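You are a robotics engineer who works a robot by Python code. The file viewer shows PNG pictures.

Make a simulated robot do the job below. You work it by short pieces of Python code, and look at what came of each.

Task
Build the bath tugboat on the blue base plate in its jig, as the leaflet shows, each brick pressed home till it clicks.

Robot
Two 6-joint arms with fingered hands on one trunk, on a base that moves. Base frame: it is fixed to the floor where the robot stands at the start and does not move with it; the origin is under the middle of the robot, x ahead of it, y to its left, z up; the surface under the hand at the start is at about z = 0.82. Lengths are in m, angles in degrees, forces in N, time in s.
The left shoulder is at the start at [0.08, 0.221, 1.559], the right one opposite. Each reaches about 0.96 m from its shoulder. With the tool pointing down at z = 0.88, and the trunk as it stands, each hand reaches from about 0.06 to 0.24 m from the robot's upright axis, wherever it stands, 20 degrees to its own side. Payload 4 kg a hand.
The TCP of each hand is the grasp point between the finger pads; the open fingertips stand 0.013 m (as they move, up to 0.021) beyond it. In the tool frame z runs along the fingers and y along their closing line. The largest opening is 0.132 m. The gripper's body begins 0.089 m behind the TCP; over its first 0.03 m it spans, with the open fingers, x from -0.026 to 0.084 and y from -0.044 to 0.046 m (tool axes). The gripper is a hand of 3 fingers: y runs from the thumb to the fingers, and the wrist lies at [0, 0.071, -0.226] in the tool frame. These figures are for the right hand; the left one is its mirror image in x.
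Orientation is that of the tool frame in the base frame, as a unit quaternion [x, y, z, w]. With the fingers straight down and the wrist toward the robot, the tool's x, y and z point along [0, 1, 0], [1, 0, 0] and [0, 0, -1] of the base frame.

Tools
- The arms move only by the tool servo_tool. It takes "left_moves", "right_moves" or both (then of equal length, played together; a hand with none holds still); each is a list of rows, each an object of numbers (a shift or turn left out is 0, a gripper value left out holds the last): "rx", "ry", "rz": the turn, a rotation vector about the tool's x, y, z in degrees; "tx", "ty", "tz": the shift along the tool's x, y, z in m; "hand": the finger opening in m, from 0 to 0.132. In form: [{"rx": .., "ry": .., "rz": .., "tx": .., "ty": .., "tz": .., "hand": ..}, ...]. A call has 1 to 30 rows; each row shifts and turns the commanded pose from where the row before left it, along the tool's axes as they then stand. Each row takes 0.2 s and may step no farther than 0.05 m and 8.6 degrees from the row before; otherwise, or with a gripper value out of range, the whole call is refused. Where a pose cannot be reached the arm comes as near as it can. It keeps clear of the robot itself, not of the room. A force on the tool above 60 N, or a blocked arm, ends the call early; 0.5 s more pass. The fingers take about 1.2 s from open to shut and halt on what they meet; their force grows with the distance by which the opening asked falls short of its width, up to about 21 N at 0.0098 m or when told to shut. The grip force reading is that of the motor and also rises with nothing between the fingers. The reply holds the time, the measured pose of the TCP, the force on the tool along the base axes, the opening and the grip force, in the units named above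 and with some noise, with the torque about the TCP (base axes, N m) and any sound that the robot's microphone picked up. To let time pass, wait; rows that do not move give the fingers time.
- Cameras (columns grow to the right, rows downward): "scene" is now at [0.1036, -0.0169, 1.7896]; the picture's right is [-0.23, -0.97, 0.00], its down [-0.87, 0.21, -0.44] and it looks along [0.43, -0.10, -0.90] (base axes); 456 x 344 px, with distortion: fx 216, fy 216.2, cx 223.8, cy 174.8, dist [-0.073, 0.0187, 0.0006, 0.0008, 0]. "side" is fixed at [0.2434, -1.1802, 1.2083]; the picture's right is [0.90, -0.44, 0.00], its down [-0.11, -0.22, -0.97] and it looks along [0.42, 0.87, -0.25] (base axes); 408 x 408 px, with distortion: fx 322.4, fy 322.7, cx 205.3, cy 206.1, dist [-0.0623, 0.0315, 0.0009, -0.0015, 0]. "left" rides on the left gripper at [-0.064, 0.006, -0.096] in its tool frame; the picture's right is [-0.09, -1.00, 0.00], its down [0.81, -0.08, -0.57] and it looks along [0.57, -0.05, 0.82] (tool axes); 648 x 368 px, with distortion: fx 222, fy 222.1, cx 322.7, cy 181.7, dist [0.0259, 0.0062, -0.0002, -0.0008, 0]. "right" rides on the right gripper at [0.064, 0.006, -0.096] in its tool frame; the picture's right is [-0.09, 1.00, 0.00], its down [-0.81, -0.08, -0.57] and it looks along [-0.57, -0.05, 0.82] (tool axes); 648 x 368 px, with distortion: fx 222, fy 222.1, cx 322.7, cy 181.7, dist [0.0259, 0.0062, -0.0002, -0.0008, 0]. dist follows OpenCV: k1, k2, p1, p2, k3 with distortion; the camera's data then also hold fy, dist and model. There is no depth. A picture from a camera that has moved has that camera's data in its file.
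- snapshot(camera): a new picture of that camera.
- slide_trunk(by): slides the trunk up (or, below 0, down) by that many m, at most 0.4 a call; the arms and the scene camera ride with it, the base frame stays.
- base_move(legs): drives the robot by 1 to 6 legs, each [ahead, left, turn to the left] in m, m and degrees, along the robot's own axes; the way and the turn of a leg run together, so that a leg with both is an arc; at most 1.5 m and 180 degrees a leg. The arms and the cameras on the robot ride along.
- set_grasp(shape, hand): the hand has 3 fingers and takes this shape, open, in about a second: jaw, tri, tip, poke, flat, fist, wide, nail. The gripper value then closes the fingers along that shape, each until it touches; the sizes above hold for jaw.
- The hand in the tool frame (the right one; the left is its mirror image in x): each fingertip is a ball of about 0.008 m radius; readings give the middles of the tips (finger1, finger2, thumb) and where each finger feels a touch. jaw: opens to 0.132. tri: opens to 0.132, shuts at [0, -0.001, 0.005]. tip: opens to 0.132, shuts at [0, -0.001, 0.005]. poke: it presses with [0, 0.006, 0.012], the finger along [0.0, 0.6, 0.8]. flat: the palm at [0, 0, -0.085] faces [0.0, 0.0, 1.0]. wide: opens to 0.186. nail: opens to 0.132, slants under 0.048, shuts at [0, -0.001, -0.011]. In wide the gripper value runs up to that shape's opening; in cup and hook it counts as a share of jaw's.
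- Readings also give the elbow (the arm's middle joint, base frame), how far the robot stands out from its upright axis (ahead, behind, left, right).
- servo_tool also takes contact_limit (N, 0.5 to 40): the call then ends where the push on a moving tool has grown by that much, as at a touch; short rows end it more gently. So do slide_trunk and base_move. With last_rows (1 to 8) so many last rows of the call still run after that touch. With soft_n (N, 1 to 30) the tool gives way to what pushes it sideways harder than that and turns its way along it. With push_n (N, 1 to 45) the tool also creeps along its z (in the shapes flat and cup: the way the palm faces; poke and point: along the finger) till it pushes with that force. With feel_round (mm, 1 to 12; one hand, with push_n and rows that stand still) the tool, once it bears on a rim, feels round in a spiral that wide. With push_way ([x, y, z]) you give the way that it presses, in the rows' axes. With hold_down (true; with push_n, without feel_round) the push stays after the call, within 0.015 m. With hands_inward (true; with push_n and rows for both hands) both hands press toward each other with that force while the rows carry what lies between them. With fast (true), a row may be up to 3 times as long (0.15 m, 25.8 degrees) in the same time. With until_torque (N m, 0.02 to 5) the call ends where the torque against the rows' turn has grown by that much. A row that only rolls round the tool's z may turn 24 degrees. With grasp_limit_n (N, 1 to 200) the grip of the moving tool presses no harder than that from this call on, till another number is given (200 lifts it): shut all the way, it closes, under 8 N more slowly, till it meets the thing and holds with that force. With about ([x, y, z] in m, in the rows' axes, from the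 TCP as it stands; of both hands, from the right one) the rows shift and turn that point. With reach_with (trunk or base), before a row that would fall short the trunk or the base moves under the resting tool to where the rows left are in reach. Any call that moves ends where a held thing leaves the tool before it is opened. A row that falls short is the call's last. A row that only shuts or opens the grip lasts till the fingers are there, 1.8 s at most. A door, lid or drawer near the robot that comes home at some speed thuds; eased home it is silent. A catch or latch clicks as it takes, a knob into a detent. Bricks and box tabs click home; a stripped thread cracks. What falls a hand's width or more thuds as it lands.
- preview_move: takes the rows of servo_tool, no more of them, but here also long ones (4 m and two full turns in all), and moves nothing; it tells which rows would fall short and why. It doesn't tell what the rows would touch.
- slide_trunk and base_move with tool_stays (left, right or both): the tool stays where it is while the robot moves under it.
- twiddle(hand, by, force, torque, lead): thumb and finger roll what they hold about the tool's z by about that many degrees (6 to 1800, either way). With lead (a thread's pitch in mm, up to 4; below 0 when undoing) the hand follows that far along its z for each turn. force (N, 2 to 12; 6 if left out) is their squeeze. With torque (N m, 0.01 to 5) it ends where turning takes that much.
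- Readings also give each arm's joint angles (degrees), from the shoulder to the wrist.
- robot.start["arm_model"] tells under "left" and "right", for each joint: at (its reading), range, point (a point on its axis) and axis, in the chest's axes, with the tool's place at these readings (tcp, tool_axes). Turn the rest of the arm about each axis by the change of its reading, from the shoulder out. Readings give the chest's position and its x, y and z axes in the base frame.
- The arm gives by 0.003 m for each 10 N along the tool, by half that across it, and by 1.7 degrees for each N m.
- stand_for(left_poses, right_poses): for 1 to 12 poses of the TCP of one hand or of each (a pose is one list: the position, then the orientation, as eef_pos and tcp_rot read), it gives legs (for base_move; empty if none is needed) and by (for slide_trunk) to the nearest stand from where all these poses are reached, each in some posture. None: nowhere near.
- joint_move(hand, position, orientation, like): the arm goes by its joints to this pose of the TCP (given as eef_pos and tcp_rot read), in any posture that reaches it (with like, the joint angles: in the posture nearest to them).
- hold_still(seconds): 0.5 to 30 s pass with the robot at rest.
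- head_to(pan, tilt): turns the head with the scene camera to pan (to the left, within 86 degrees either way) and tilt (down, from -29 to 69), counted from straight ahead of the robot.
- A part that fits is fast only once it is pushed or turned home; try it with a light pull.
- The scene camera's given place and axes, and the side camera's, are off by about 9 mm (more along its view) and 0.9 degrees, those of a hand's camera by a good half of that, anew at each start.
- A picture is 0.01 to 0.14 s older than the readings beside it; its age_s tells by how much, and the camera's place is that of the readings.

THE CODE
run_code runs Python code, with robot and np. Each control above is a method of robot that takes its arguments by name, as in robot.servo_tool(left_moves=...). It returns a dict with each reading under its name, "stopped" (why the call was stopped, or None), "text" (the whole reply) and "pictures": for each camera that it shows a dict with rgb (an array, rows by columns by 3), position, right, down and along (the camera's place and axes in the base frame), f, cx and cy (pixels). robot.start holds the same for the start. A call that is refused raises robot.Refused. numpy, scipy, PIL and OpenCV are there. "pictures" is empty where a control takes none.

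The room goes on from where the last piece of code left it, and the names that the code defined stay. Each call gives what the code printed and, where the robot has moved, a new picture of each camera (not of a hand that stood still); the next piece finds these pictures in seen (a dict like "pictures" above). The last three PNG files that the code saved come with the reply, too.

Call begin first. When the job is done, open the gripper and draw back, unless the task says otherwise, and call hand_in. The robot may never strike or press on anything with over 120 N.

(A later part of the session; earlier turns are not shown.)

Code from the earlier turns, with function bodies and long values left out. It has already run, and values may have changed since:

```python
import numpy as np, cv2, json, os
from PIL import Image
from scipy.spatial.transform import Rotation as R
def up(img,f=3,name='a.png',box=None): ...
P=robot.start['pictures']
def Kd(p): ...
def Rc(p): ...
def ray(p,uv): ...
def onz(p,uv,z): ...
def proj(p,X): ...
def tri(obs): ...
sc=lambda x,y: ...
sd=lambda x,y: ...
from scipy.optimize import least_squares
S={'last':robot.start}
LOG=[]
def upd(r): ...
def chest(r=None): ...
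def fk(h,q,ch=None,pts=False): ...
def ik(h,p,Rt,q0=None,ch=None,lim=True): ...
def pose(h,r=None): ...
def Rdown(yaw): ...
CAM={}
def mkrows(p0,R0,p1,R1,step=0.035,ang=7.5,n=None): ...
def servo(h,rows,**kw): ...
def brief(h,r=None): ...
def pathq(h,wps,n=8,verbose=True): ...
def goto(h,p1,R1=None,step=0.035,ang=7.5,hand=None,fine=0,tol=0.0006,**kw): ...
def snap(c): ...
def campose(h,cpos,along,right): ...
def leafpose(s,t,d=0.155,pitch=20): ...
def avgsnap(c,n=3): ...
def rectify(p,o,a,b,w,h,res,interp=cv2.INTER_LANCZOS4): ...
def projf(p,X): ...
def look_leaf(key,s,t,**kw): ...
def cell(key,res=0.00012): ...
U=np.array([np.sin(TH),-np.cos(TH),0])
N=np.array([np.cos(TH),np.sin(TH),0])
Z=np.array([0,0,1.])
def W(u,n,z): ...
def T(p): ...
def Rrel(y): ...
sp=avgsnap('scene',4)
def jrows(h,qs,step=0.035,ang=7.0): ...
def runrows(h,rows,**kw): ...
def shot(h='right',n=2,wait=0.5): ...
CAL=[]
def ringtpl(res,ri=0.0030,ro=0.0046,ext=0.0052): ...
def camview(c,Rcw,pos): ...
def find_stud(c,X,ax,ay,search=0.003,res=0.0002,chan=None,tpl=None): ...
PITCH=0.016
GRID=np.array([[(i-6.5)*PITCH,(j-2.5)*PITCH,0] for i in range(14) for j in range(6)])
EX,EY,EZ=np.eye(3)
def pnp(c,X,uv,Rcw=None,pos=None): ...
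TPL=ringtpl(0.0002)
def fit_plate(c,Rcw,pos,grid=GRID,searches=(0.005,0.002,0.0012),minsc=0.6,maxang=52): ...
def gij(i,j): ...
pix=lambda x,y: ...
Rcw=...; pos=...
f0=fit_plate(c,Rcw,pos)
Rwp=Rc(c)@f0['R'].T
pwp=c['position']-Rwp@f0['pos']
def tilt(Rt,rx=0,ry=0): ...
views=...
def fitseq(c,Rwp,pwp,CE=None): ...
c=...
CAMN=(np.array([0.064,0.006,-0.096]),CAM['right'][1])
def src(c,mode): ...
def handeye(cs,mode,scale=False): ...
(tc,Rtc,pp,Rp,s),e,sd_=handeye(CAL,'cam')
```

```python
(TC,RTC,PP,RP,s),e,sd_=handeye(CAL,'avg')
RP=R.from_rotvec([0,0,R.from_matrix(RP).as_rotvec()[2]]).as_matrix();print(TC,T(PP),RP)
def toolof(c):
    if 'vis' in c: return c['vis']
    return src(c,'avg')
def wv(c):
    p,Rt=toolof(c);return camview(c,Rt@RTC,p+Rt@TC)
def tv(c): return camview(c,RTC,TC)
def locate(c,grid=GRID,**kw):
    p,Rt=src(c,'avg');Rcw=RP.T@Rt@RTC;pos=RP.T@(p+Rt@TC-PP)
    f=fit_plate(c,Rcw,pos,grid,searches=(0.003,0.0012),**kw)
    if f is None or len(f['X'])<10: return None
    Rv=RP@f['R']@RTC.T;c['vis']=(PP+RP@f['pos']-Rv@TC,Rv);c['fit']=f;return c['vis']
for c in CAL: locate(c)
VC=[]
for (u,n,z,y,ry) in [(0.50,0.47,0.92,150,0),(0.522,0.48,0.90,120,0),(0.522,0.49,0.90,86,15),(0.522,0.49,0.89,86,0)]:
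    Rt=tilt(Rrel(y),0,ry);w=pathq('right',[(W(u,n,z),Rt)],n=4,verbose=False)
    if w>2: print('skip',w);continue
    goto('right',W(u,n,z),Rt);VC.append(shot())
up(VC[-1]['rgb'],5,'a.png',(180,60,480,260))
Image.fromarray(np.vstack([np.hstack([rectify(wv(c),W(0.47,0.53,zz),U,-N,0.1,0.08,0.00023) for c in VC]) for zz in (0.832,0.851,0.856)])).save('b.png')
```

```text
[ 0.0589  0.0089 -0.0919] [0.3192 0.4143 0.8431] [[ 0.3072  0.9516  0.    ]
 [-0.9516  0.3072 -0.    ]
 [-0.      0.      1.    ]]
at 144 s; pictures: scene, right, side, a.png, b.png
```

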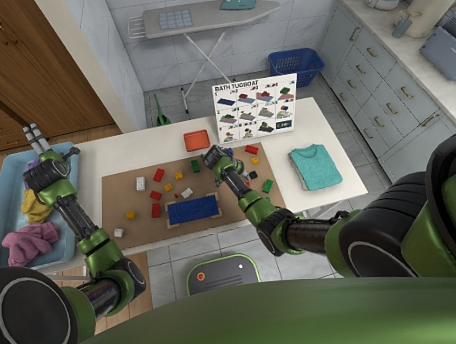

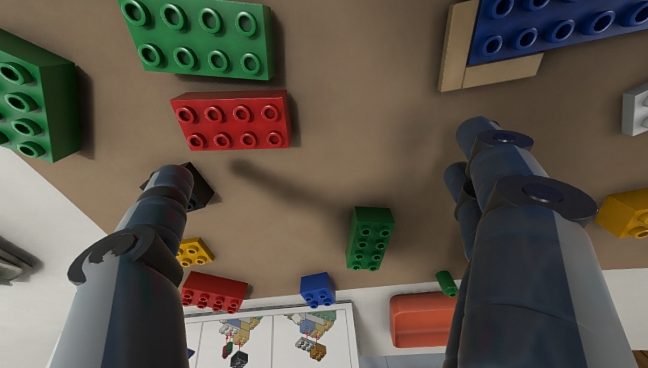

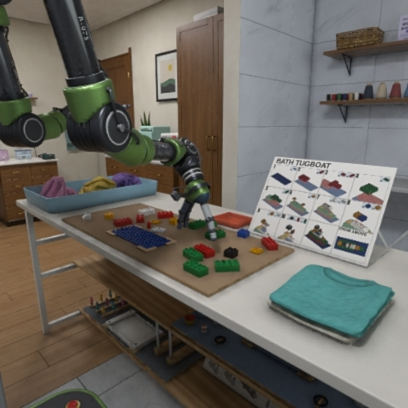

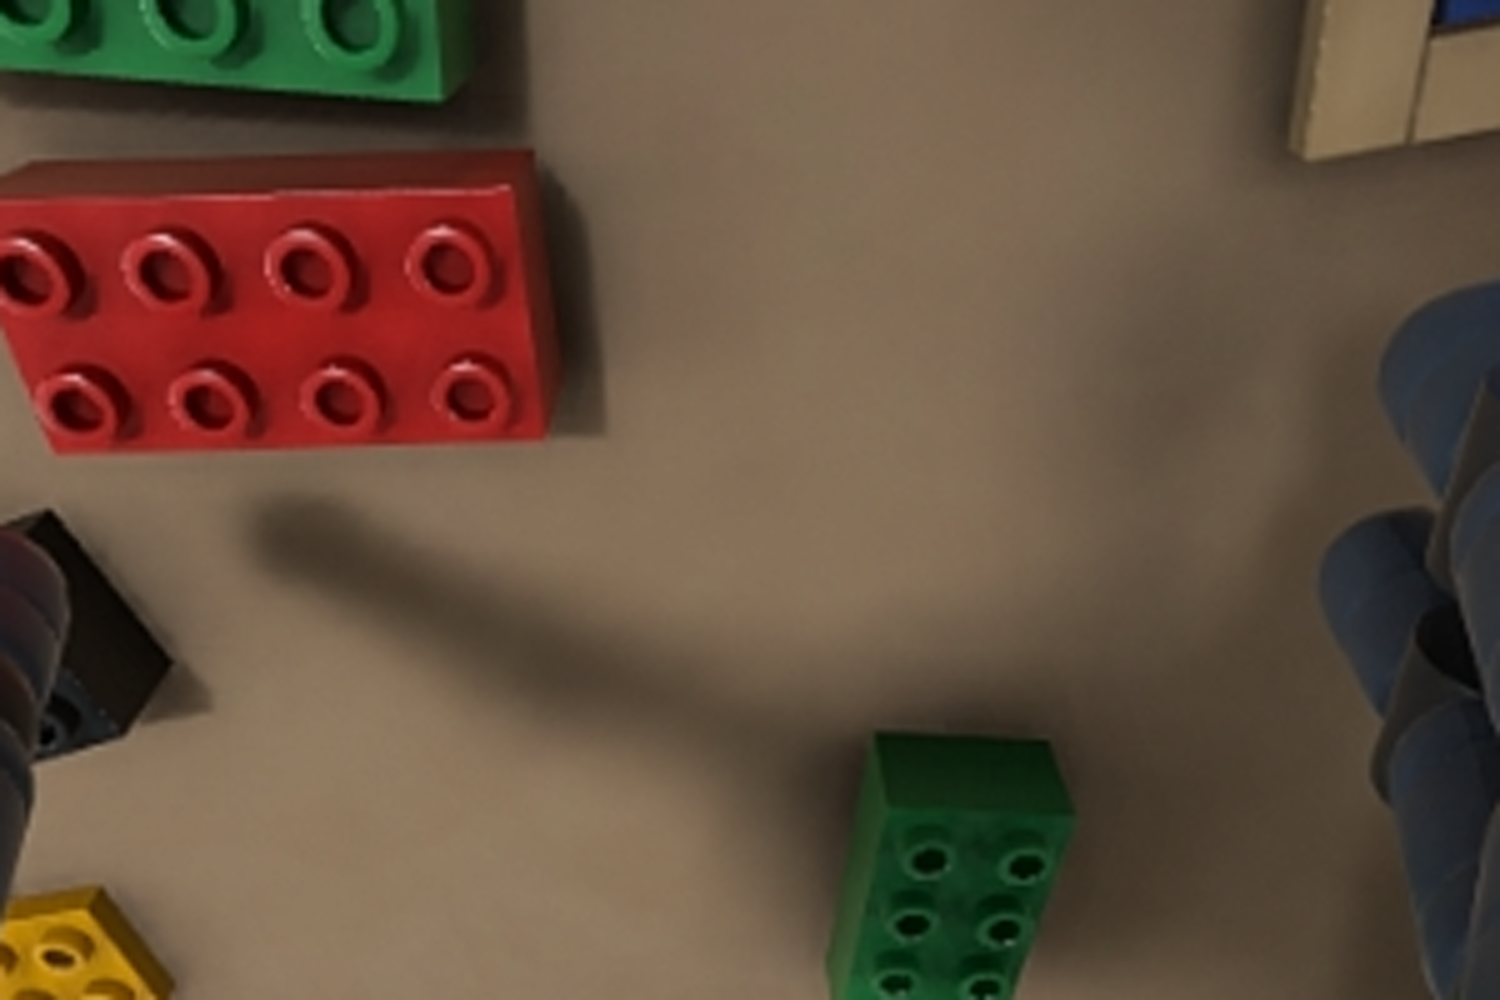

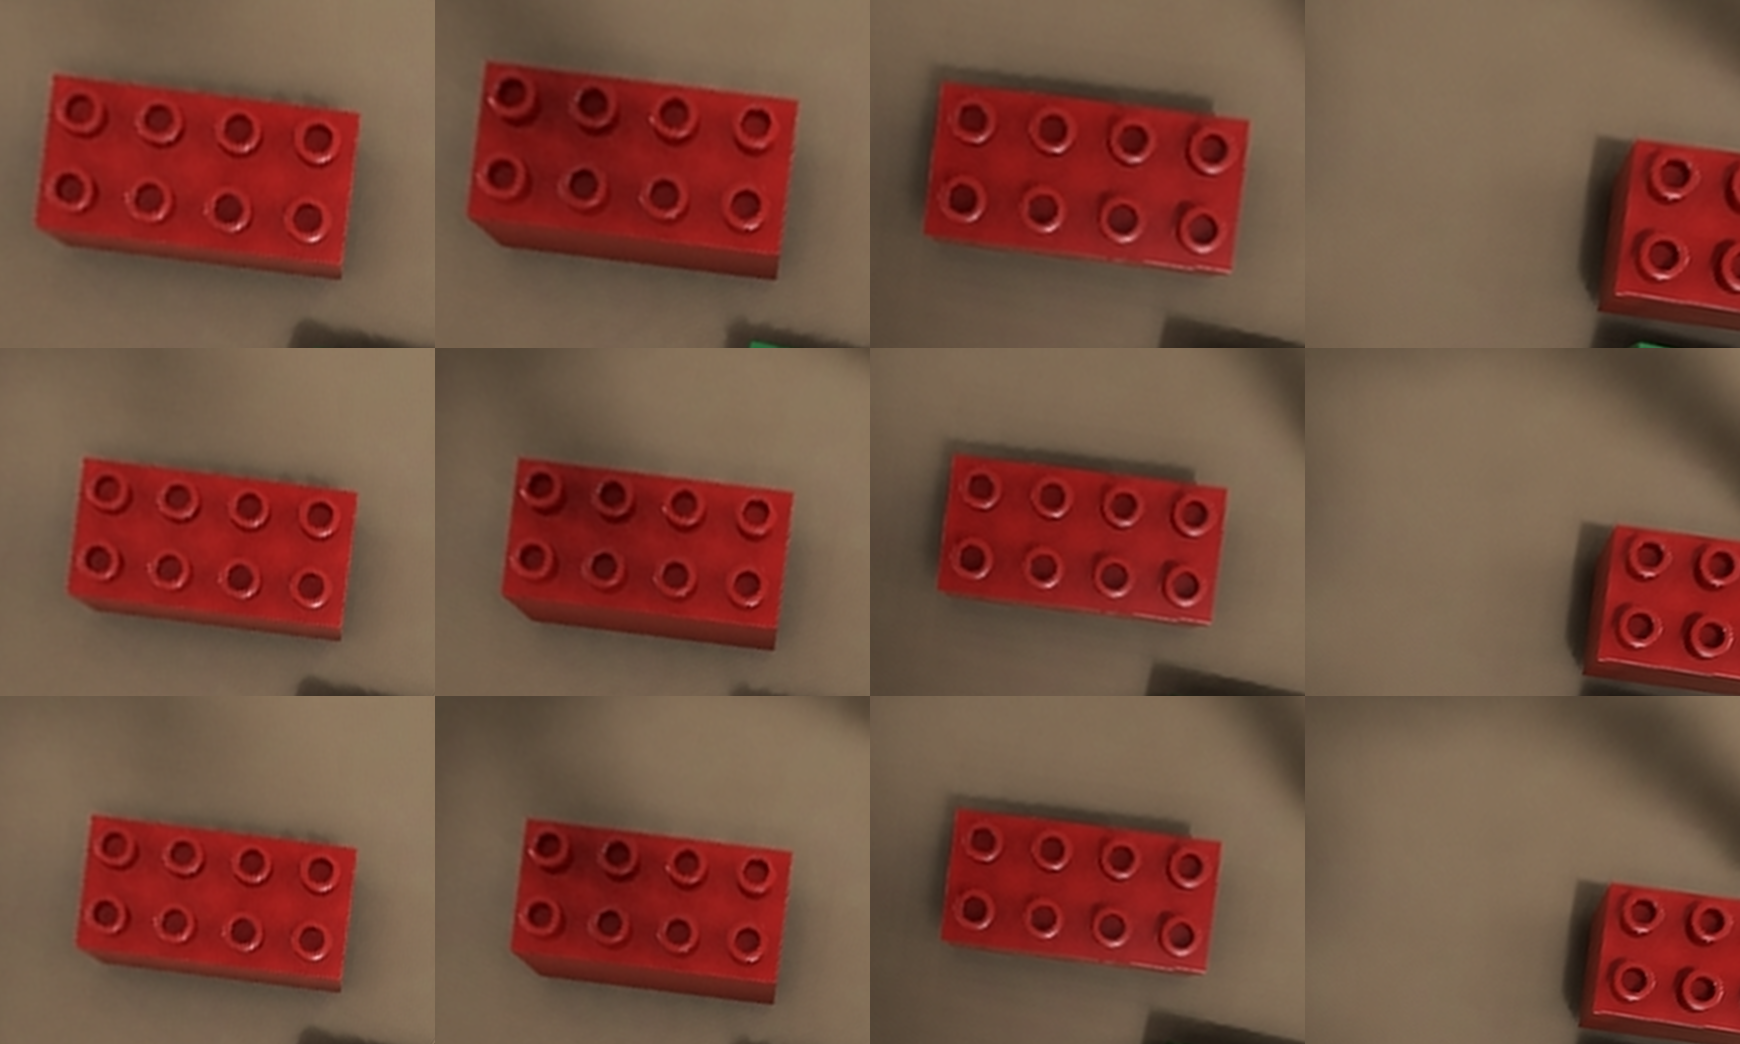

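```python
def upd(r):
    S['last']=r; LOG.append({k:v for k,v in r.items() if k!='pictures'})
    for k in r:
        if 'sound' in k or 'hear' in k: print('   SOUND',r['time'],k,r[k])
    return r
print(S['last']['text'])
for c in VC: print(T(c['tp']),c['q'],c['open'])
sp2=avgsnap('scene',3)
a=rectify(wv(VC[0]),W(0.40,0.60,0.851),U,-N,0.3,0.25,0.0004);b=rectify(wv(VC[3]),W(0.40,0.60,0.851),U,-N,0.3,0.25,0.0004)
Image.fromarray(np.hstack([a,b])).save('a.png')
Image.fromarray(np.vstack([rectify(s_,W(-0.15,0.75,0.85),U,-N,0.95,0.45,0.0008) for s_ in (sp,sp2)])).save('b.png')
s2=avgsnap('side',3)
up(np.hstack([P['side']['rgb'][200:300,130:300],s2['rgb'][200:300,130:300]]),5,'c.png')
```

```text
time: 144.0
left_eef_pos: [0.5734, 0.2989, 1.207]
left_tcp_rot: [0.294, 0.678, 0.617, 0.27]
left_force: [0.8, 0.4, -0.2]
left_mean force: [0.11, 0.44, -0.1]
left_torque: [-0.02, 0.0, -0.04]
left_opening: 0.1319
left_grip_force: 0.0
left_shape: jaw
left_fingertips: [[-0.0115, 0.0741, 0.0048], [0.0119, 0.0735, 0.0044], [0.0005, -0.0748, 0.0042]]
left_joint angles: [25.4, 5.0, 0.0, 110.1, 0.8, -70.3, -0.7]
left_elbow: [0.1764, -0.0746, 1.19]
right_eef_pos: [0.6287, -0.3402, 0.8896]
right_tcp_rot: [-0.126, 0.992, 0.001, 0.0]
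right_force: [0.5, -0.7, -0.4]
right_mean force: [-0.39, -0.13, -0.11]
right_torque: [0.0, -0.01, 0.0]
right_opening: 0.1316
right_grip_force: 0.1
right_shape: jaw
right_fingertips: [[0.0126, 0.0741, 0.0046], [-0.012, 0.0723, 0.0051], [-0.0005, -0.0744, 0.004]]
right_joint angles: [-19.7, 10.1, 0.0, 72.9, -36.7, -99.1, -67.1]
right_elbow: [0.3436, -0.4781, 1.1969]
trunk travel left (down, up): [-0.811, 0.029]
robot x, y, heading: [0.1177, -0.3573, 18.4]
stands out: [0.666, 0.29, 0.509, 0.311]
chest position: [0.121, -0.358, 1.5596]
chest axes: [[0.9495, 0.3139, -0.0021], [-0.3139, 0.9495, -0.0006], [0.0018, 0.0013, 1.0]]
head pan, tilt: [-13.5, 63.4]
[0.4998 0.4735 0.9185] [-21.8, -3.3, 0.0, 93.5, -32.7, -66.6, -121.5] 0.1316
[0.5225 0.4771 0.9003] [-21.1, 1.6, 0.0, 84.9, -40.3, -81.4, -94.3] 0.1316
[0.522  0.4928 0.9006] [-17.0, 20.6, 0.0, 58.5, -33.5, -105.5, -76.1] 0.1316
[0.5221 0.4883 0.8896] [-19.7, 10.1, 0.0, 72.9, -36.7, -99.1, -67.1] 0.1316
at 144 s; pictures: a.png, b.png, c.png
```

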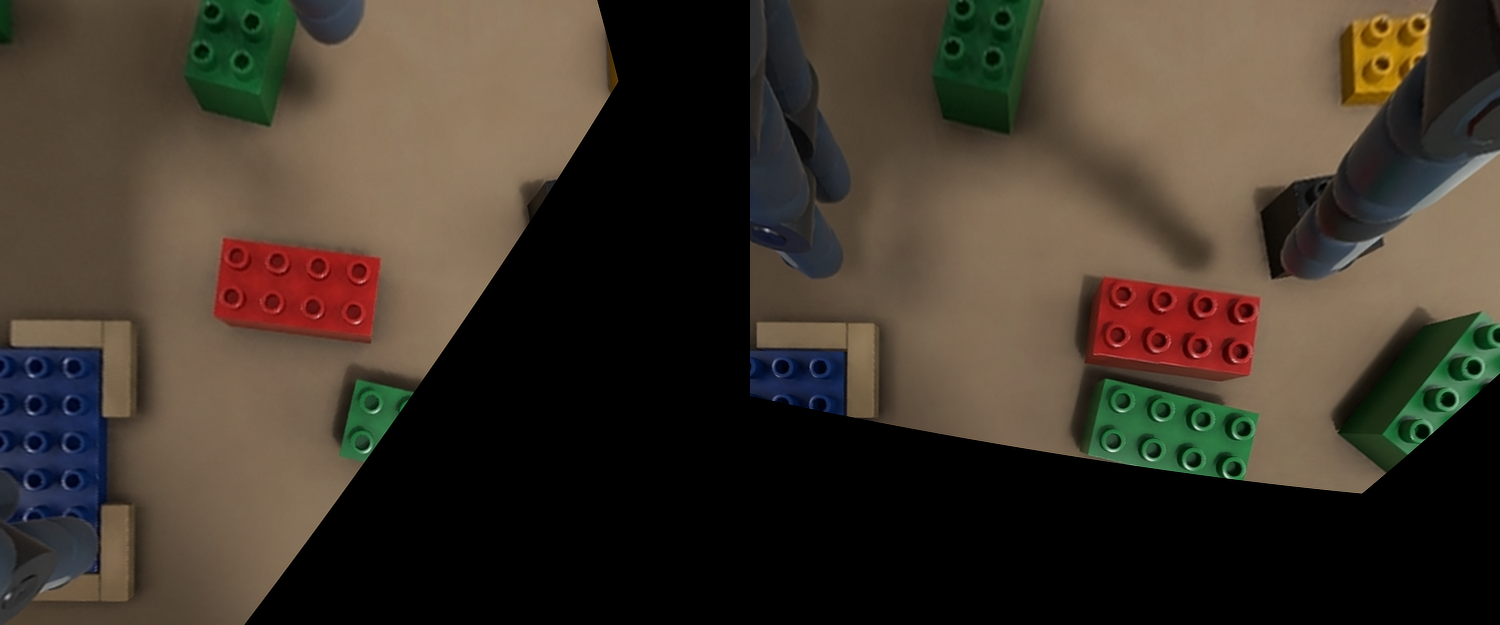

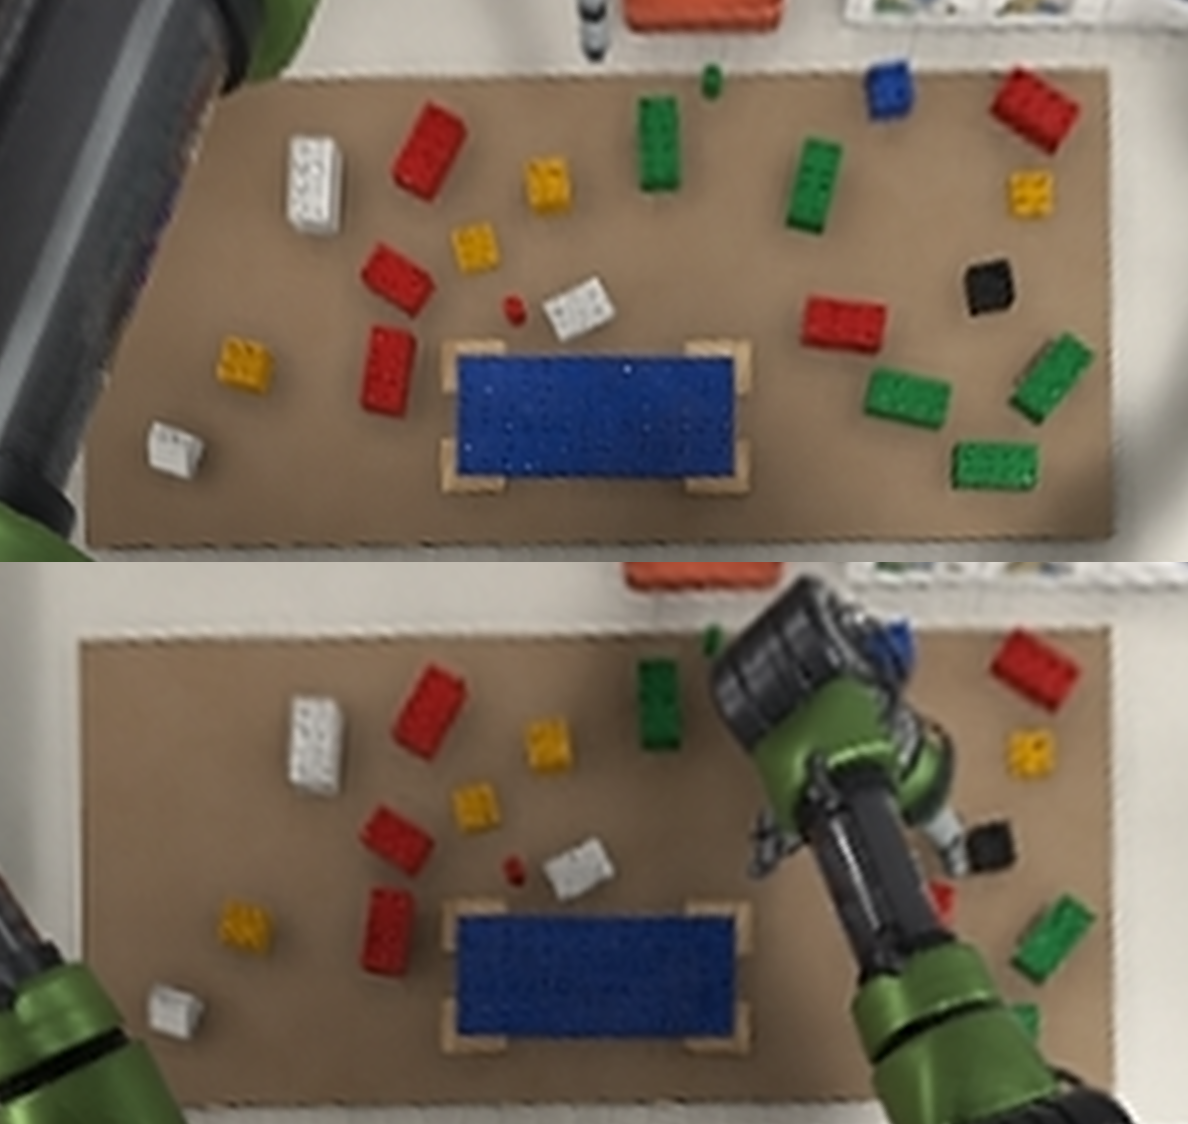

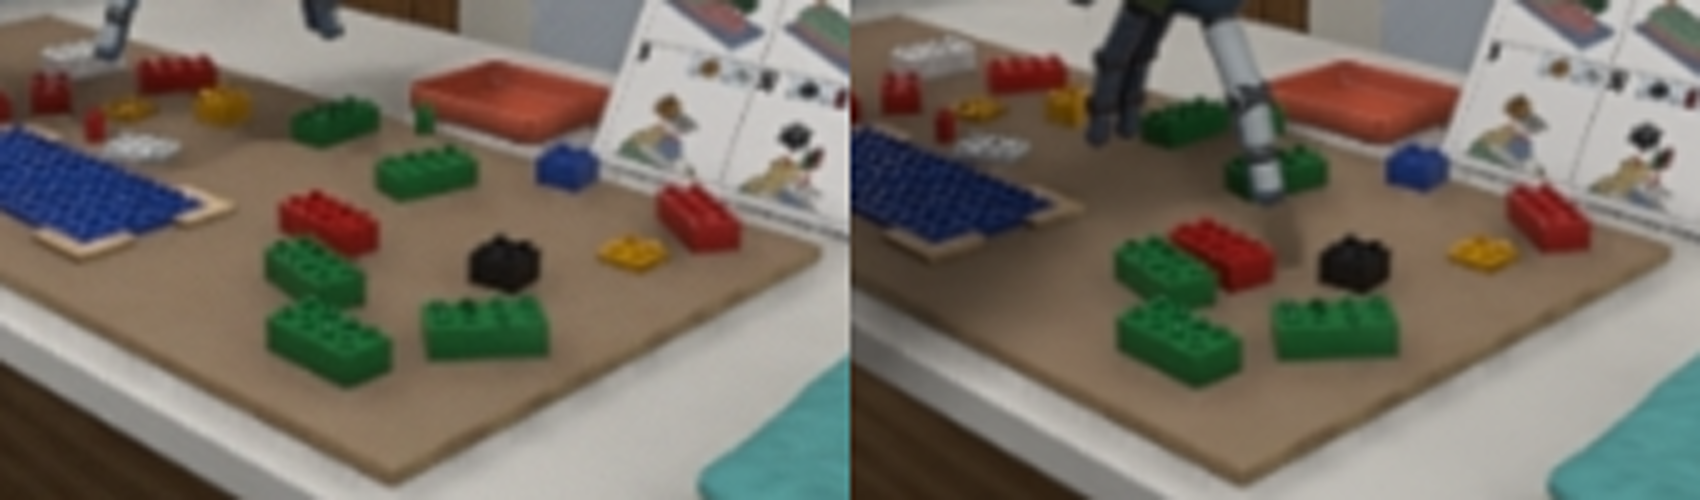

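```python
from scipy.ndimage import map_coordinates, gaussian_filter1d
HS=0.0045;HB=0.0192;HPL=0.0064;GAP=0.0001
def part(nx,ny,h=None,kind='box'): return dict(nx=nx,ny=ny,h=h or HB,kind=kind)
def studs(pt):
    s=[[(i-(pt['nx']-1)/2)*PITCH,(j-(pt['ny']-1)/2)*PITCH,0] for i in range(pt['nx']) for j in range(pt['ny'])]
    s=np.array(s)
    return s[s[:,0]<0] if pt['kind']=='slope' else s
def faces(pt,hs=None,h=None,g=None):
    hs=HS if hs is None else hs;h=pt['h'] if h is None else h;g=GAP if g is None else g
    a=pt['nx']*PITCH/2-g;b=pt['ny']*PITCH/2-g;t=-hs;bt=-hs-h
    prof=[(-a,bt),(a,bt),(a,t),(-a,t)] if pt['kind']!='slope' else [(-a,bt),(a,bt),(a,bt+pt.get('lip',0.004)),(0,t),(-a,t)]
    n=len(prof);V=np.array([[x,-b,z] for x,z in prof]+[[x,b,z] for x,z in prof])
    F=[list(range(n)),list(range(2*n-1,n-1,-1))]+[[(i+1)%n,i,i+n,(i+1)%n+n] for i in range(n)]
    return V,F
def vis_edges(pt,cpos,**kw):
    V,F=faces(pt,**kw);E={}
    for f in F:
        nrm=np.cross(V[f[1]]-V[f[0]],V[f[2]]-V[f[1]]);nrm/=np.linalg.norm(nrm)
        d=cpos-V[f].mean(0);cs=nrm@d/np.linalg.norm(d)
        for i in range(len(f)): E.setdefault(tuple(sorted((f[i],f[(i+1)%len(f)]))),[]).append(cs)
    return V,[(k,min(v)<0,min(abs(v[0]),abs(v[1]))) for k,v in E.items() if max(v)>0.02]
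def segdist(cpos,X,a,b,n=8):
    # distance of the sight lines cpos->X from the segment a-b (only where it lies in front)
    d=X-cpos;L=np.linalg.norm(d,axis=1);d=d/L[:,None];best=np.full(len(X),1.)
    for s in np.linspace(0,1,n):
        p=a+(b-a)*s-cpos;t=np.clip(d@p,0,L);best=np.minimum(best,np.linalg.norm(p-d*t[:,None],axis=1))
    return best
def finger_occ(v,Xw,margin=0.0012):
    # v: view with 'tool'=(p,R) in the same frame as Xw
    p,Rt=v['tool'];X=(Xw-p)@Rt;occ=np.zeros(len(X),bool)
    for t,x0,sg in zip(v['tips'],(0.012,-0.012,0),(1,1,-1)):
        t=np.array([x0,t[1],t[2]]);k=np.clip((0.075-abs(t[1]))/0.05,0,1)
        dr=np.array([0,sg*(0.05+0.55*k),-0.85]);dr/=np.linalg.norm(dr)
        occ|=segdist(TC,X,t,t+dr*0.012,5)<0.008+margin
        occ|=segdist(TC,X,t+dr*0.012,t+dr*0.06,14)<0.0105+margin
    return occ
def wv(c):
    p,Rt=toolof(c);v=camview(c,Rt@RTC,p+Rt@TC);v['tool']=(p,Rt);return v
def tv(c):
    v=camview(c,RTC,TC);v['tool']=(np.zeros(3),np.eye(3));return v
def meas_edges(v,pt,Rb,tb,rng=3.0,skip=None,**kw):
    cp=Rb.T@(v['position']-tb);V,E=vis_edges(pt,cp,**kw);out=[];im=v['rgb'].astype(np.float32)
    for (i,j),sil,cs in E:
        if cs<0.10 and not sil: continue
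        if skip and skip(V[i],V[j]): continue
        L=np.linalg.norm(V[j]-V[i]);n=max(2,int(L/0.0015));s=np.linspace(0.0013/L,1-0.0013/L,n)
        X=V[i]+(V[j]-V[i])*s[:,None];ok=np.ones(n,bool)
        for st in studs(pt): ok&=segdist(cp,X,st,st-[0,0,HS*0.3],2)>0.0056
        Xw=X@Rb.T+tb;ok&=~finger_occ(v,Xw)
        uv=projf(v,Xw);d=projf(v,Xw+Rb@(V[j]-V[i])/L*0.0005)-uv;d/=np.linalg.norm(d,axis=1,keepdims=True);nr=np.c_[-d[:,1],d[:,0]]
        ok&=(uv[:,0]>5)&(uv[:,0]<642)&(uv[:,1]>5)&(uv[:,1]<362)
        ts=np.arange(-rng-1.5,rng+1.51,0.25)
        for k in np.where(ok)[0]:
            pts=uv[k]+ts[:,None,None]*nr[k]+np.array([-1,0,1.])[None,:,None]*d[k]
            pr=cv2.remap(im,pts[...,0].astype(np.float32),pts[...,1].astype(np.float32),cv2.INTER_CUBIC).mean(1)
            g=np.linalg.norm(gaussian_filter1d(pr,2.0,axis=0,order=1,mode='nearest'),axis=1)*4
            gw=g*np.exp(-0.5*(ts/(rng*0.9))**2);gw[np.abs(ts)>rng]=0;m=gw.argmax()
            while 0<m<len(ts)-1 and max(g[m-1],g[m+1])>g[m]: m+=1 if g[m+1]>g[m-1] else -1
            if m in(0,len(ts)-1) or abs(ts[m])>rng or g[m]<4: continue
            t=ts[m]+0.25*0.5*(g[m-1]-g[m+1])/(g[m-1]-2*g[m]+g[m+1]-1e-9)
            out.append((i,j,s[k],uv[k]+t*nr[k],nr[k],min(1,g[m]/15)*(1 if sil else 0.4)))
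    return out
def meas_studs(v,pt,Rb,tb,search,minsc=0.6):
    out=[]
    for st in studs(pt):
        Xw=Rb@st+tb;ring=Xw+0.004*np.array([Rb[:,0],-Rb[:,0],Rb[:,1],-Rb[:,1]])
        if finger_occ(v,ring,0).any(): continue
        o=find_stud(v,Xw,Rb[:,0],Rb[:,1],search,tpl=TPL)
        if o and o[1]>minsc: out.append((st,o[0],o[1]))
    return out
def Rz(a): return R.from_rotvec([0,0,np.radians(a)]).as_matrix()
def fit_part(vs,pt,Rb,tb,prior=(1,1,1,1,1,1),sched=((0.005,0),(0.002,3),(0.001,1.5)),geom=False,skip=None,ws=2.0,we=0.6,minsc=0.6):
    # prior: sigma of (rx,ry,rz in deg; x,y,z in mm) about the start pose, in the views' frame
    R0,t0=Rb.copy(),tb.copy();x=np.zeros(9);sig=np.r_[prior,[3,3,1] if geom else [1e-4]*3]
    un=lambda x:(R.from_rotvec(np.radians(x[:3])).as_matrix()@R0,t0+x[3:6]/1000,dict(hs=HS+x[6]/1000,h=pt['h']+x[7]/1000,g=GAP+x[8]/1000))
    for se,rng in sched:
        Rb,tb,kw=un(x)
        ms=[meas_studs(v,pt,Rb,tb,se,minsc) if se else [] for v in vs];me=[meas_edges(v,pt,Rb,tb,rng,skip,**kw) if rng else [] for v in vs]
        pk=[(np.array([m[0] for m in a]),np.array([m[1] for m in a]),[np.array([m[k] for m in b]) for k in range(6)]) for a,b in zip(ms,me)]
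        def f(x,split=False):
            Rb,tb,kw=un(x);V,_=faces(pt,**kw);a=[np.zeros(0)];b=[np.zeros(0)]
            for v,(X,uv,e) in zip(vs,pk):
                if len(X): a.append((projf(v,X@Rb.T+tb)-uv).ravel()*ws)
                if len(e[0]):
                    Xe=V[e[0]]+(V[e[1]]-V[e[0]])*e[2][:,None];b.append(((projf(v,Xe@Rb.T+tb)-e[3])*e[4]).sum(1)*e[5]*we)
            a,b=np.concatenate(a),np.concatenate(b)
            return (a,b) if split else np.r_[a,b]
        w=1
        for it in range(4):
            s=least_squares(lambda x:np.r_[f(x)*w,x/sig*0.3],x,x_scale=np.minimum(sig,1));x=s.x
            w=1/np.sqrt(1+(f(x)/(0.3 if it else 1.0))**2)
    Rb,tb,kw=un(x);a,b=f(x,True)
    sdv=np.sqrt(np.diag(np.linalg.pinv(s.jac.T@s.jac)))[:6]*0.3
    return dict(R=Rb,t=tb,kw=kw,ns=len(a)//2,ne=len(b),rs=np.sqrt(np.mean(a**2))/ws if len(a) else -1,re=np.median(np.abs(b))/we if len(b) else -1,ms=ms,me=me,sd=sdv)
def overlay(v,items,f=6,pad=25,box=None):
    allp=np.vstack([projf(v,faces(pt)[0]@Rb.T+tb) for pt,Rb,tb in items])
    x0,y0=np.maximum(allp.min(0)-pad,0).astype(int);x1,y1=np.minimum(allp.max(0)+pad,[648,368]).astype(int)
    if box: x0,y0,x1,y1=box
    im=cv2.resize(v['rgb'][y0:y1,x0:x1],None,fx=f,fy=f,interpolation=cv2.INTER_CUBIC)
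    q=lambda X:(((projf(v,X)-[x0,y0]+0.5)*f-0.5)*16).astype(np.int32)
    th=np.linspace(0,2*np.pi,33);cir=np.c_[np.cos(th),np.sin(th),0*th]
    for pt,Rb,tb in items:
        if pt['kind']=='round':
            for z in (-HS,-HS-pt['h']): cv2.polylines(im,[q((cir*0.0079+[0,0,z])@Rb.T+tb)],False,(0,255,255),1,cv2.LINE_AA,4)
        else:
            V,E=vis_edges(pt,Rb.T@(v['position']-tb))
            for (i,j),_,_ in E: cv2.polylines(im,[q(np.linspace(V[i],V[j],6)@Rb.T+tb)],False,(0,255,255),1,cv2.LINE_AA,4)
        for st in studs(pt): cv2.polylines(im,[q((st+cir*0.0047)@Rb.T+tb)],False,(255,255,0),1,cv2.LINE_AA,4)
    return im
def montage(ims,name='a.png'):
    H=max(i.shape[0] for i in ims);Image.fromarray(np.hstack([np.pad(i,((0,H-i.shape[0]),(0,4),(0,0))) for i in ims])).save(name)
RT=np.array([U,N,Z]).T
def ang(Rb): return np.degrees(np.arctan2(Rb[:,0]@N,Rb[:,0]@U))
B24=part(4,2)
for i,c in enumerate(VC):
    t0=W(0.5205,0.4875,0.856) if i<3 else W(0.5715,0.472,0.856)
    f=fit_part([wv(c)],B24,RT@Rz(-7),t0,prior=(.1,.1,10,10,10,10),geom=True)
    print(T(f['t']),round(ang(f['R']),2),{k:round(v*1000,2) for k,v in f['kw'].items()},f['ns'],f['ne'],round(f['rs'],3),round(f['re'],3),f['sd'])
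montage([overlay(wv(c),[(B24,f['R'],f['t'])],8)])
```

```text
[0.519  0.4849 0.8564] -7.22 {'hs': np.float64(4.71), 'h': np.float64(18.77), 'g': np.float64(0.31)} 8 147 0.07 0.054 [0.0979 0.0964 0.0876 0.0756 0.0806 0.29  ]
[0.5192 0.4843 0.8571] -7.09 {'hs': np.float64(4.59), 'h': np.float64(18.6), 'g': np.float64(0.36)} 8 133 0.056 0.049 [0.0971 0.0954 0.0928 0.1028 0.0899 0.266 ]
[0.5188 0.4857 0.8565] -7.11 {'hs': np.float64(1.88), 'h': np.float64(15.79), 'g': np.float64(0.93)} 8 142 0.279 0.137 [0.0981 0.0991 0.0828 0.0778 0.0487 0.4219]
[0.571  0.4696 0.8554] -7.56 {'hs': np.float64(4.6), 'h': np.float64(18.86), 'g': np.float64(0.29)} 8 190 0.129 0.118 [0.089  0.0943 0.0787 0.1088 0.0884 0.231 ]
at 144 s; pictures: a.png
```

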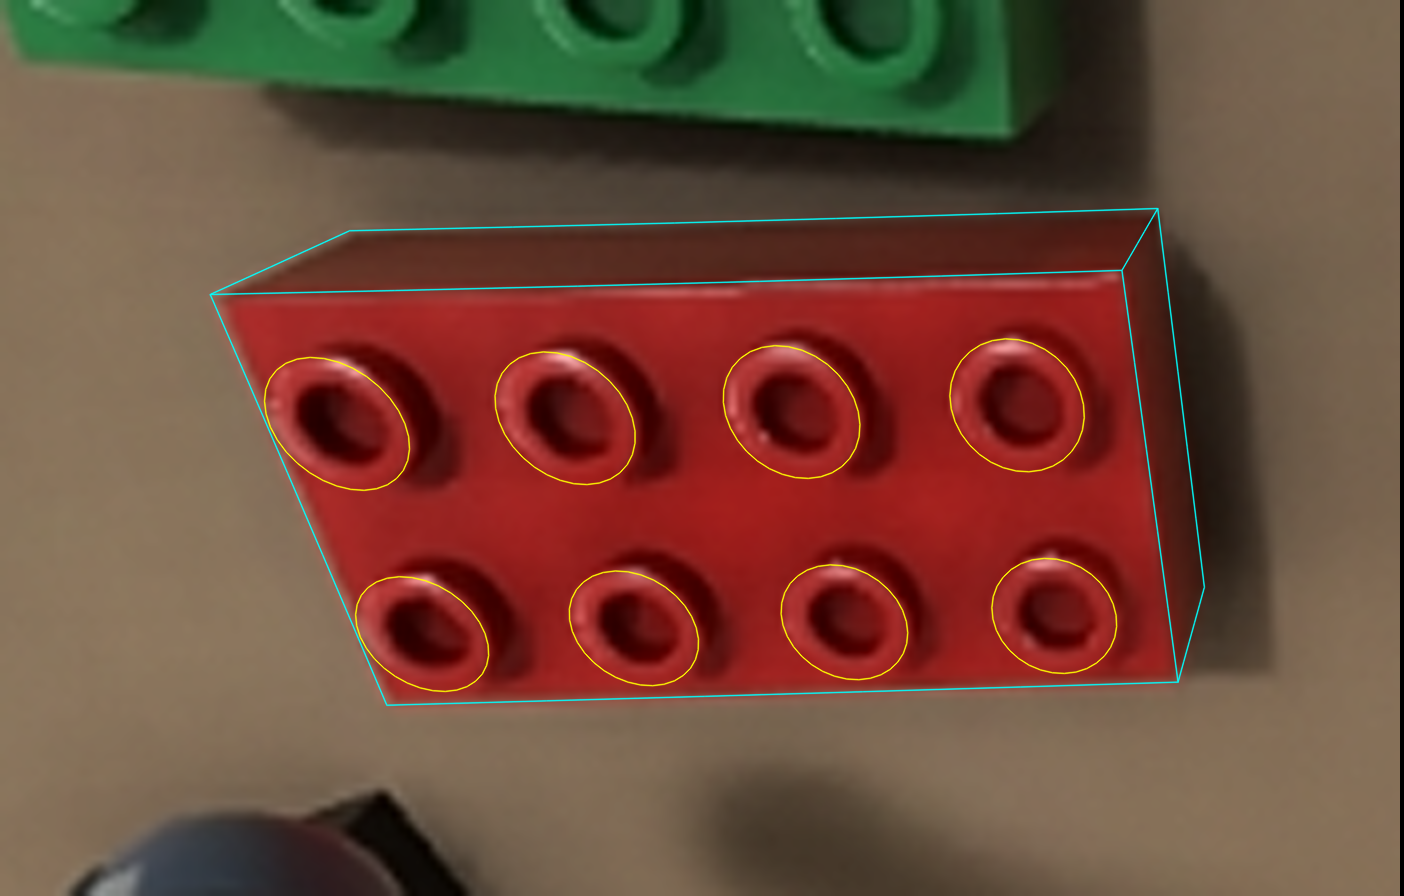

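```python
HS=0.0046;GAP=0.0003;ZM=0.8323;H='right'
def rel(dp,dR=None,hand=None,step=0.03,ang=7.5,wait=0,n=None,**kw):
    rows=mkrows(np.zeros(3),np.eye(3),np.array(dp,float),np.eye(3) if dR is None else dR,step,ang,n)
    if hand is not None: rows[0]['hand']=float(hand)
    r=runrows(H,rows+[{}]*wait,**kw);return r
def safe_goto(p,Rt,**kw):
    w=pathq(H,[(np.array(p),Rt)],n=6,verbose=False)
    if w>2: raise Exception(f'path not in reach {w}')
    r=goto(H,p,Rt,**kw)
    if r['stopped']: raise Exception(r['stopped'])
    return r
def yawrel(Rt): return np.degrees(np.arctan2(-(Rt[:,1]@U),Rt[:,1]@N))
def grasp_pose(pt,Rb,tb,yaw,gh=0.015,off=(0,0)):
    Rt=Rrel(yaw);p=tb+Rb@np.array([off[0],off[1],0]);p=p.copy();p[2]=tb[2]-HS-pt['h']+gh+0.0047
    return p,Rt
def see(pt,Rb,tb,c=None,prior=(.1,.1,10,10,10,0.4),show='a.png',**kw):
    c=c or shot();v=wv(c);f=fit_part([v],pt,Rb,tb,prior=prior,**kw)
    print('  see',T(f['t']),'ang',round(ang(f['R']),2),'ns',f['ns'],'ne',f['ne'],'rs',round(f['rs'],2),'re',round(f['re'],2))
    f['c']=c
    if show: montage([overlay(v,[(pt,f['R'],f['t'])],6,40)],show)
    return f
def move_by(c,p,Rt,**kw):
    # relative move that takes the tool from where picture c was taken to (p,Rt)
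    p0,R0=toolof(c);return rel(R0.T@(p-p0),R0.T@Rt,**kw)
def near(a,ref,per=180): return a+per*np.round((ref-a)/per)
f=see(B24,RT@Rz(-7.5),W(0.571,0.4696,0.856),show=None)
yaw=near(ang(f['R'])-90,85);p,Rt=grasp_pose(B24,f['R'],f['t'],yaw)
move_by(f['c'],p+Z*0.028,Rt,hand=0.078);brief(H)
f=see(B24,f['R'],f['t']);p,Rt=grasp_pose(B24,f['R'],f['t'],yaw);p0,R0=toolof(f['c']);print(R0.T@(p-p0),np.degrees(R.from_matrix(R0.T@Rt).as_rotvec()))
```

```text
see [0.571  0.4694 0.8554] ang -7.57 ns 8 ne 188 rs 0.11 re 0.13
t=145.5 right p=[ 0.6242 -0.3933  0.878 ] yaw=100.9 z=[-0.002  0.004 -1.   ] F=[0.5, 0.4, 0.1] T=[0.01, 0.0, -0.01] open=0.0829 gf=2.6 stop=None | right joints allow a turn about the tool's z of: [40.0, -90.0]
  see [0.5717 0.4698 0.8561] ang -7.59 ns 8 ne 167 rs 0.21 re 0.12
[-0.0025 -0.0009  0.0261] [ 0.1013 -0.0875 -0.0375]
at 146 s; pictures: scene, right, side, a.png
```

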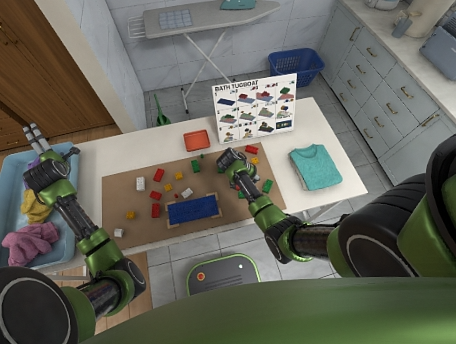

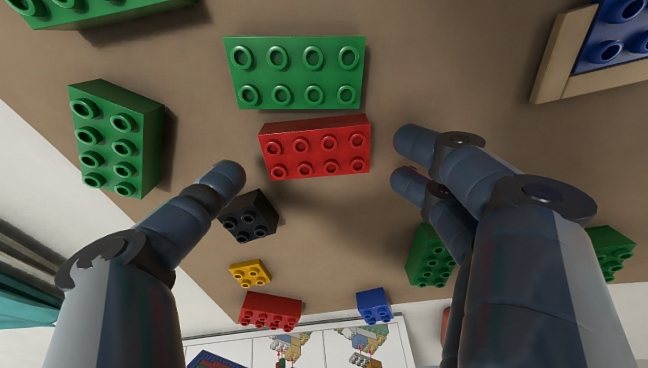

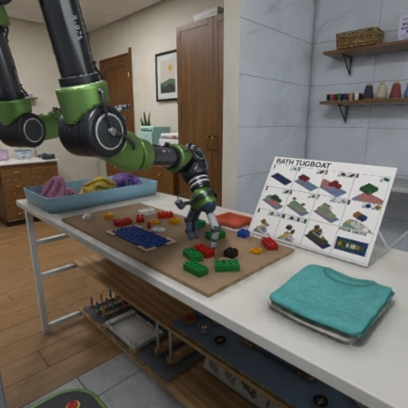

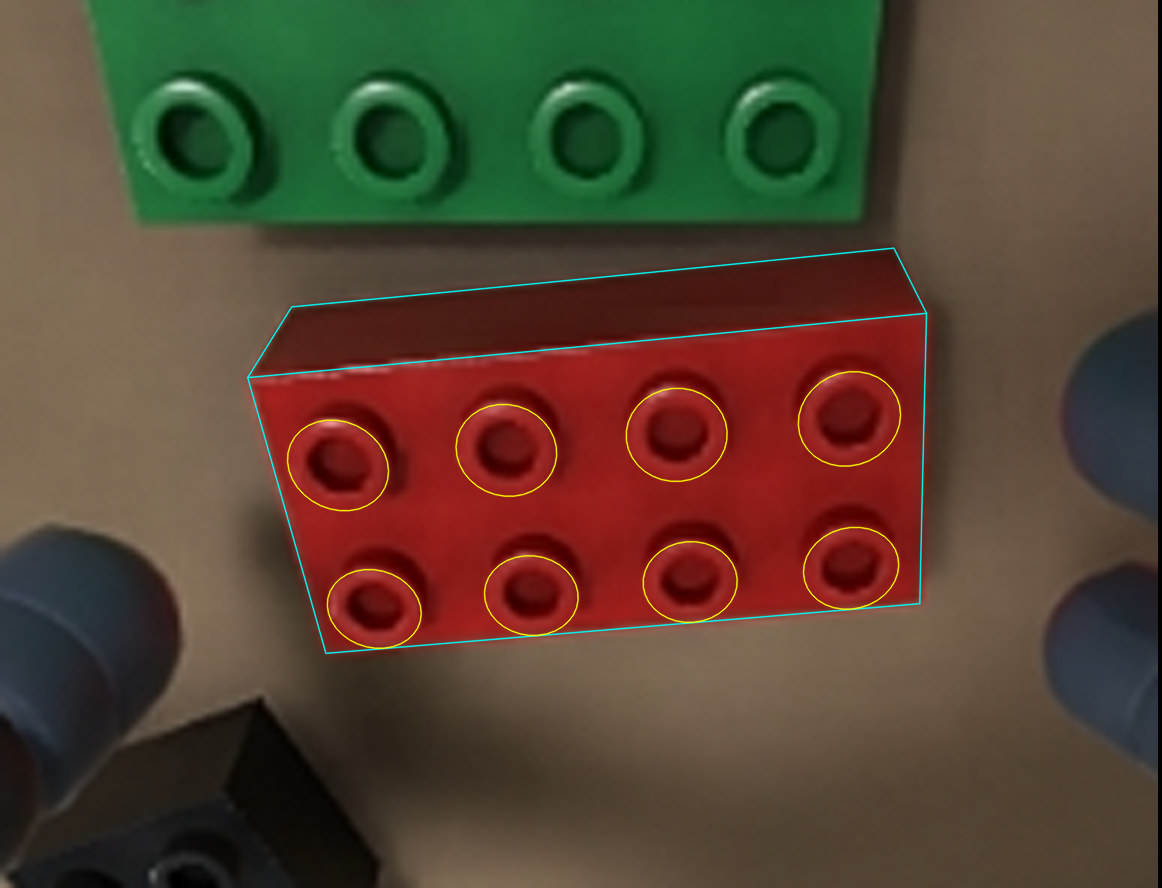

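```python
Rb0,tb0=f['R'],f['t']
def relpos(c):
    v=wv(c);g=fit_part([v],B24,Rb0,tb0,prior=(.05,.05,3,5,5,5),sched=((0.004,0),(0.001,0)));p,Rt=toolof(c)
    return -Rt.T@(g['t']-p)*1000,p*1000@Rt
a0,b0=relpos(shot());tot=np.zeros(3)
for d in [(0,0,0),(-1,0,0),(-1,0,0),(-1,0,0),(1,0,0),(1,0,0),(0,1,0),(0,1,0),(0,-1,0),(0,-1,0),(0,0,1),(0,0,1),(0,0,-1),(0,0,-1),(0.3,0,0),(0.3,0,0),(0,0,0),(0,0,10),(0,0,-10)]:
    rel(np.array(d)/1000);tot+=d;a,b=relpos(shot());print(d,tot,(a-a0).round(2),(a-a0-tot).round(2),S['last']['chest position'])
```

```text
(0, 0, 0) [0. 0. 0.] [ 0.01 -0.02 -0.06] [ 0.01 -0.02 -0.06] [0.121, -0.3582, 1.5596]
(-1, 0, 0) [-1.  0.  0.] [-1.65 -0.56 -0.67] [-0.65 -0.56 -0.67] [0.121, -0.3582, 1.5596]
(-1, 0, 0) [-2.  0.  0.] [-2.46 -0.95 -0.1 ] [-0.46 -0.95 -0.1 ] [0.121, -0.3582, 1.5596]
(-1, 0, 0) [-3.  0.  0.] [-4.32 -0.43 -0.59] [-1.32 -0.43 -0.59] [0.121, -0.3582, 1.5596]
(1, 0, 0) [-2.  0.  0.] [-4.07 -0.74 -0.9 ] [-2.07 -0.74 -0.9 ] [0.121, -0.3582, 1.5596]
(1, 0, 0) [-1.  0.  0.] [-2.84 -0.91 -1.31] [-1.84 -0.91 -1.31] [0.1211, -0.3581, 1.5596]
(0, 1, 0) [-1.  1.  0.] [-2.68 -0.17 -0.84] [-1.68 -1.17 -0.84] [0.121, -0.3582, 1.5596]
(0, 1, 0) [-1.  2.  0.] [-2.67  1.56 -1.25] [-1.67 -0.44 -1.25] [0.121, -0.3582, 1.5596]
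(0, -1, 0) [-1.  1.  0.] [-2.99  1.02 -1.17] [-1.99  0.02 -1.17] [0.1211, -0.3581, 1.5596]
(0, -1, 0) [-1.  0.  0.] [-3.22  0.48 -1.2 ] [-2.22  0.48 -1.2 ] [0.1211, -0.3581, 1.5596]
(0, 0, 1) [-1.  0.  1.] [-3.05  0.19  0.38] [-2.05  0.19 -0.62] [0.121, -0.3581, 1.5596]
(0, 0, 1) [-1.  0.  2.] [-2.8  -0.09  0.92] [-1.8  -0.09 -1.08] [0.121, -0.3582, 1.5596]
(0, 0, -1) [-1.  0.  1.] [-3.53 -0.48  0.42] [-2.53 -0.48 -0.58] [0.121, -0.3582, 1.5596]
(0, 0, -1) [-1.  0.  0.] [-3.31 -0.78 -0.85] [-2.31 -0.78 -0.85] [0.1211, -0.3581, 1.5596]
(0.3, 0, 0) [-0.7  0.   0. ] [-3.33 -0.74 -0.94] [-2.63 -0.74 -0.94] [0.1211, -0.3582, 1.5596]
(0.3, 0, 0) [-0.4  0.   0. ] [-2.08 -0.89 -1.4 ] [-1.68 -0.89 -1.4 ] [0.1211, -0.3581, 1.5596]
(0, 0, 0) [-0.4  0.   0. ] [-2.08 -0.91 -1.34] [-1.68 -0.91 -1.34] [0.121, -0.3582, 1.5596]
(0, 0, 10) [-0.4  0.  10. ] [-1.76 -1.3   9.53] [-1.36 -1.3  -0.47] [0.121, -0.3582, 1.5596]
(0, 0, -10) [-0.4  0.   0. ] [-1.46 -1.59 -1.23] [-1.06 -1.59 -1.23] [0.121, -0.3582, 1.5596]
at 165 s; pictures: scene, right, side
```

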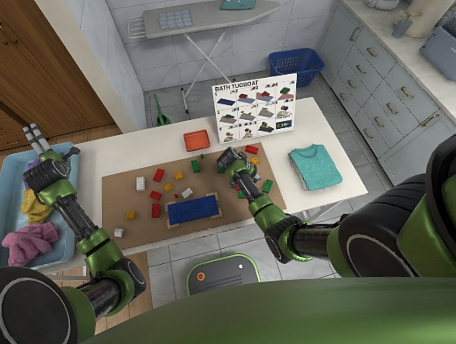

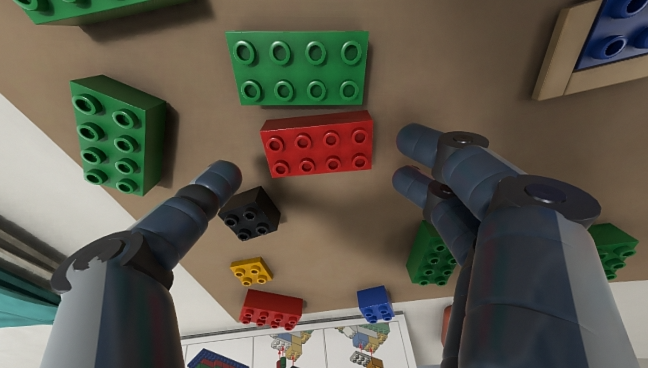

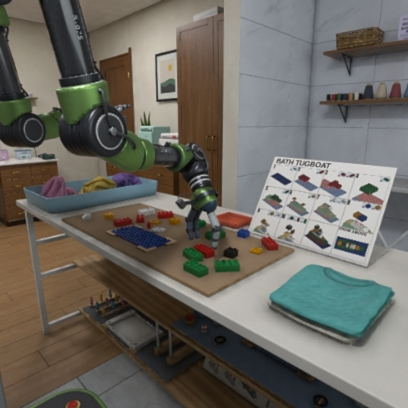

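```python
def servo_to_part(pt,f,yaw,gh=0.015,off=(0,0),dz=0,tol=(0.0006,0.001,0.0006),maxit=5,**kw):
    for it in range(maxit+1):
        p,Rt=grasp_pose(pt,f['R'],f['t'],yaw,gh,off);p=p+Z*dz;p0,R0=toolof(f['c']);d=R0.T@(p-p0);dr=np.degrees(R.from_matrix(R0.T@Rt).as_rotvec())
        print('  err mm',(d*1000).round(2),'deg',dr.round(2))
        if ((np.abs(d)<tol).all() and np.abs(dr).max()<0.35) or it==maxit: break
        r=move_by(f['c'],p,Rt,contact_limit=4)
        if r['stopped']: brief(H);raise Exception(r['stopped'])
        f=see(pt,f['R'],f['t'],**kw)
    return f
SK=dict(we=0.3,prior=(.1,.1,10,10,10,3))
f=see(B24,f['R'],f['t'],**SK)
f=servo_to_part(B24,f,yaw,**SK);brief(H)
```

```text
see [0.5716 0.4693 0.8558] ang -7.57 ns 8 ne 168 rs 0.11 re 0.14
  err mm [-0.77  0.42 26.87] deg [ 0.13 -0.05  0.  ]
  see [0.572  0.47   0.8569] ang -7.67 ns 8 ne 157 rs 0.14 re 0.19
  err mm [0.95 1.2  0.11] deg [ 0.16 -0.08 -0.09]
  see [0.5713 0.4696 0.8556] ang -7.54 ns 8 ne 157 rs 0.15 re 0.18
  err mm [-0.12 -0.62  0.55] deg [ 0.1  -0.09 -0.02]
t=169.1 right p=[ 0.6264 -0.3916  0.852 ] yaw=100.8 z=[-0.002  0.002 -1.   ] F=[-0.3, -1.1, -1.5] T=[0.0, -0.02, 0.01] open=0.0784 gf=0.0 stop=None | left_mean force: [-0.12, -0.15, 0.35] | right_mean force: [-0.19, -0.04, 0.0]
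at 169 s; pictures: scene, right, side, a.png
```

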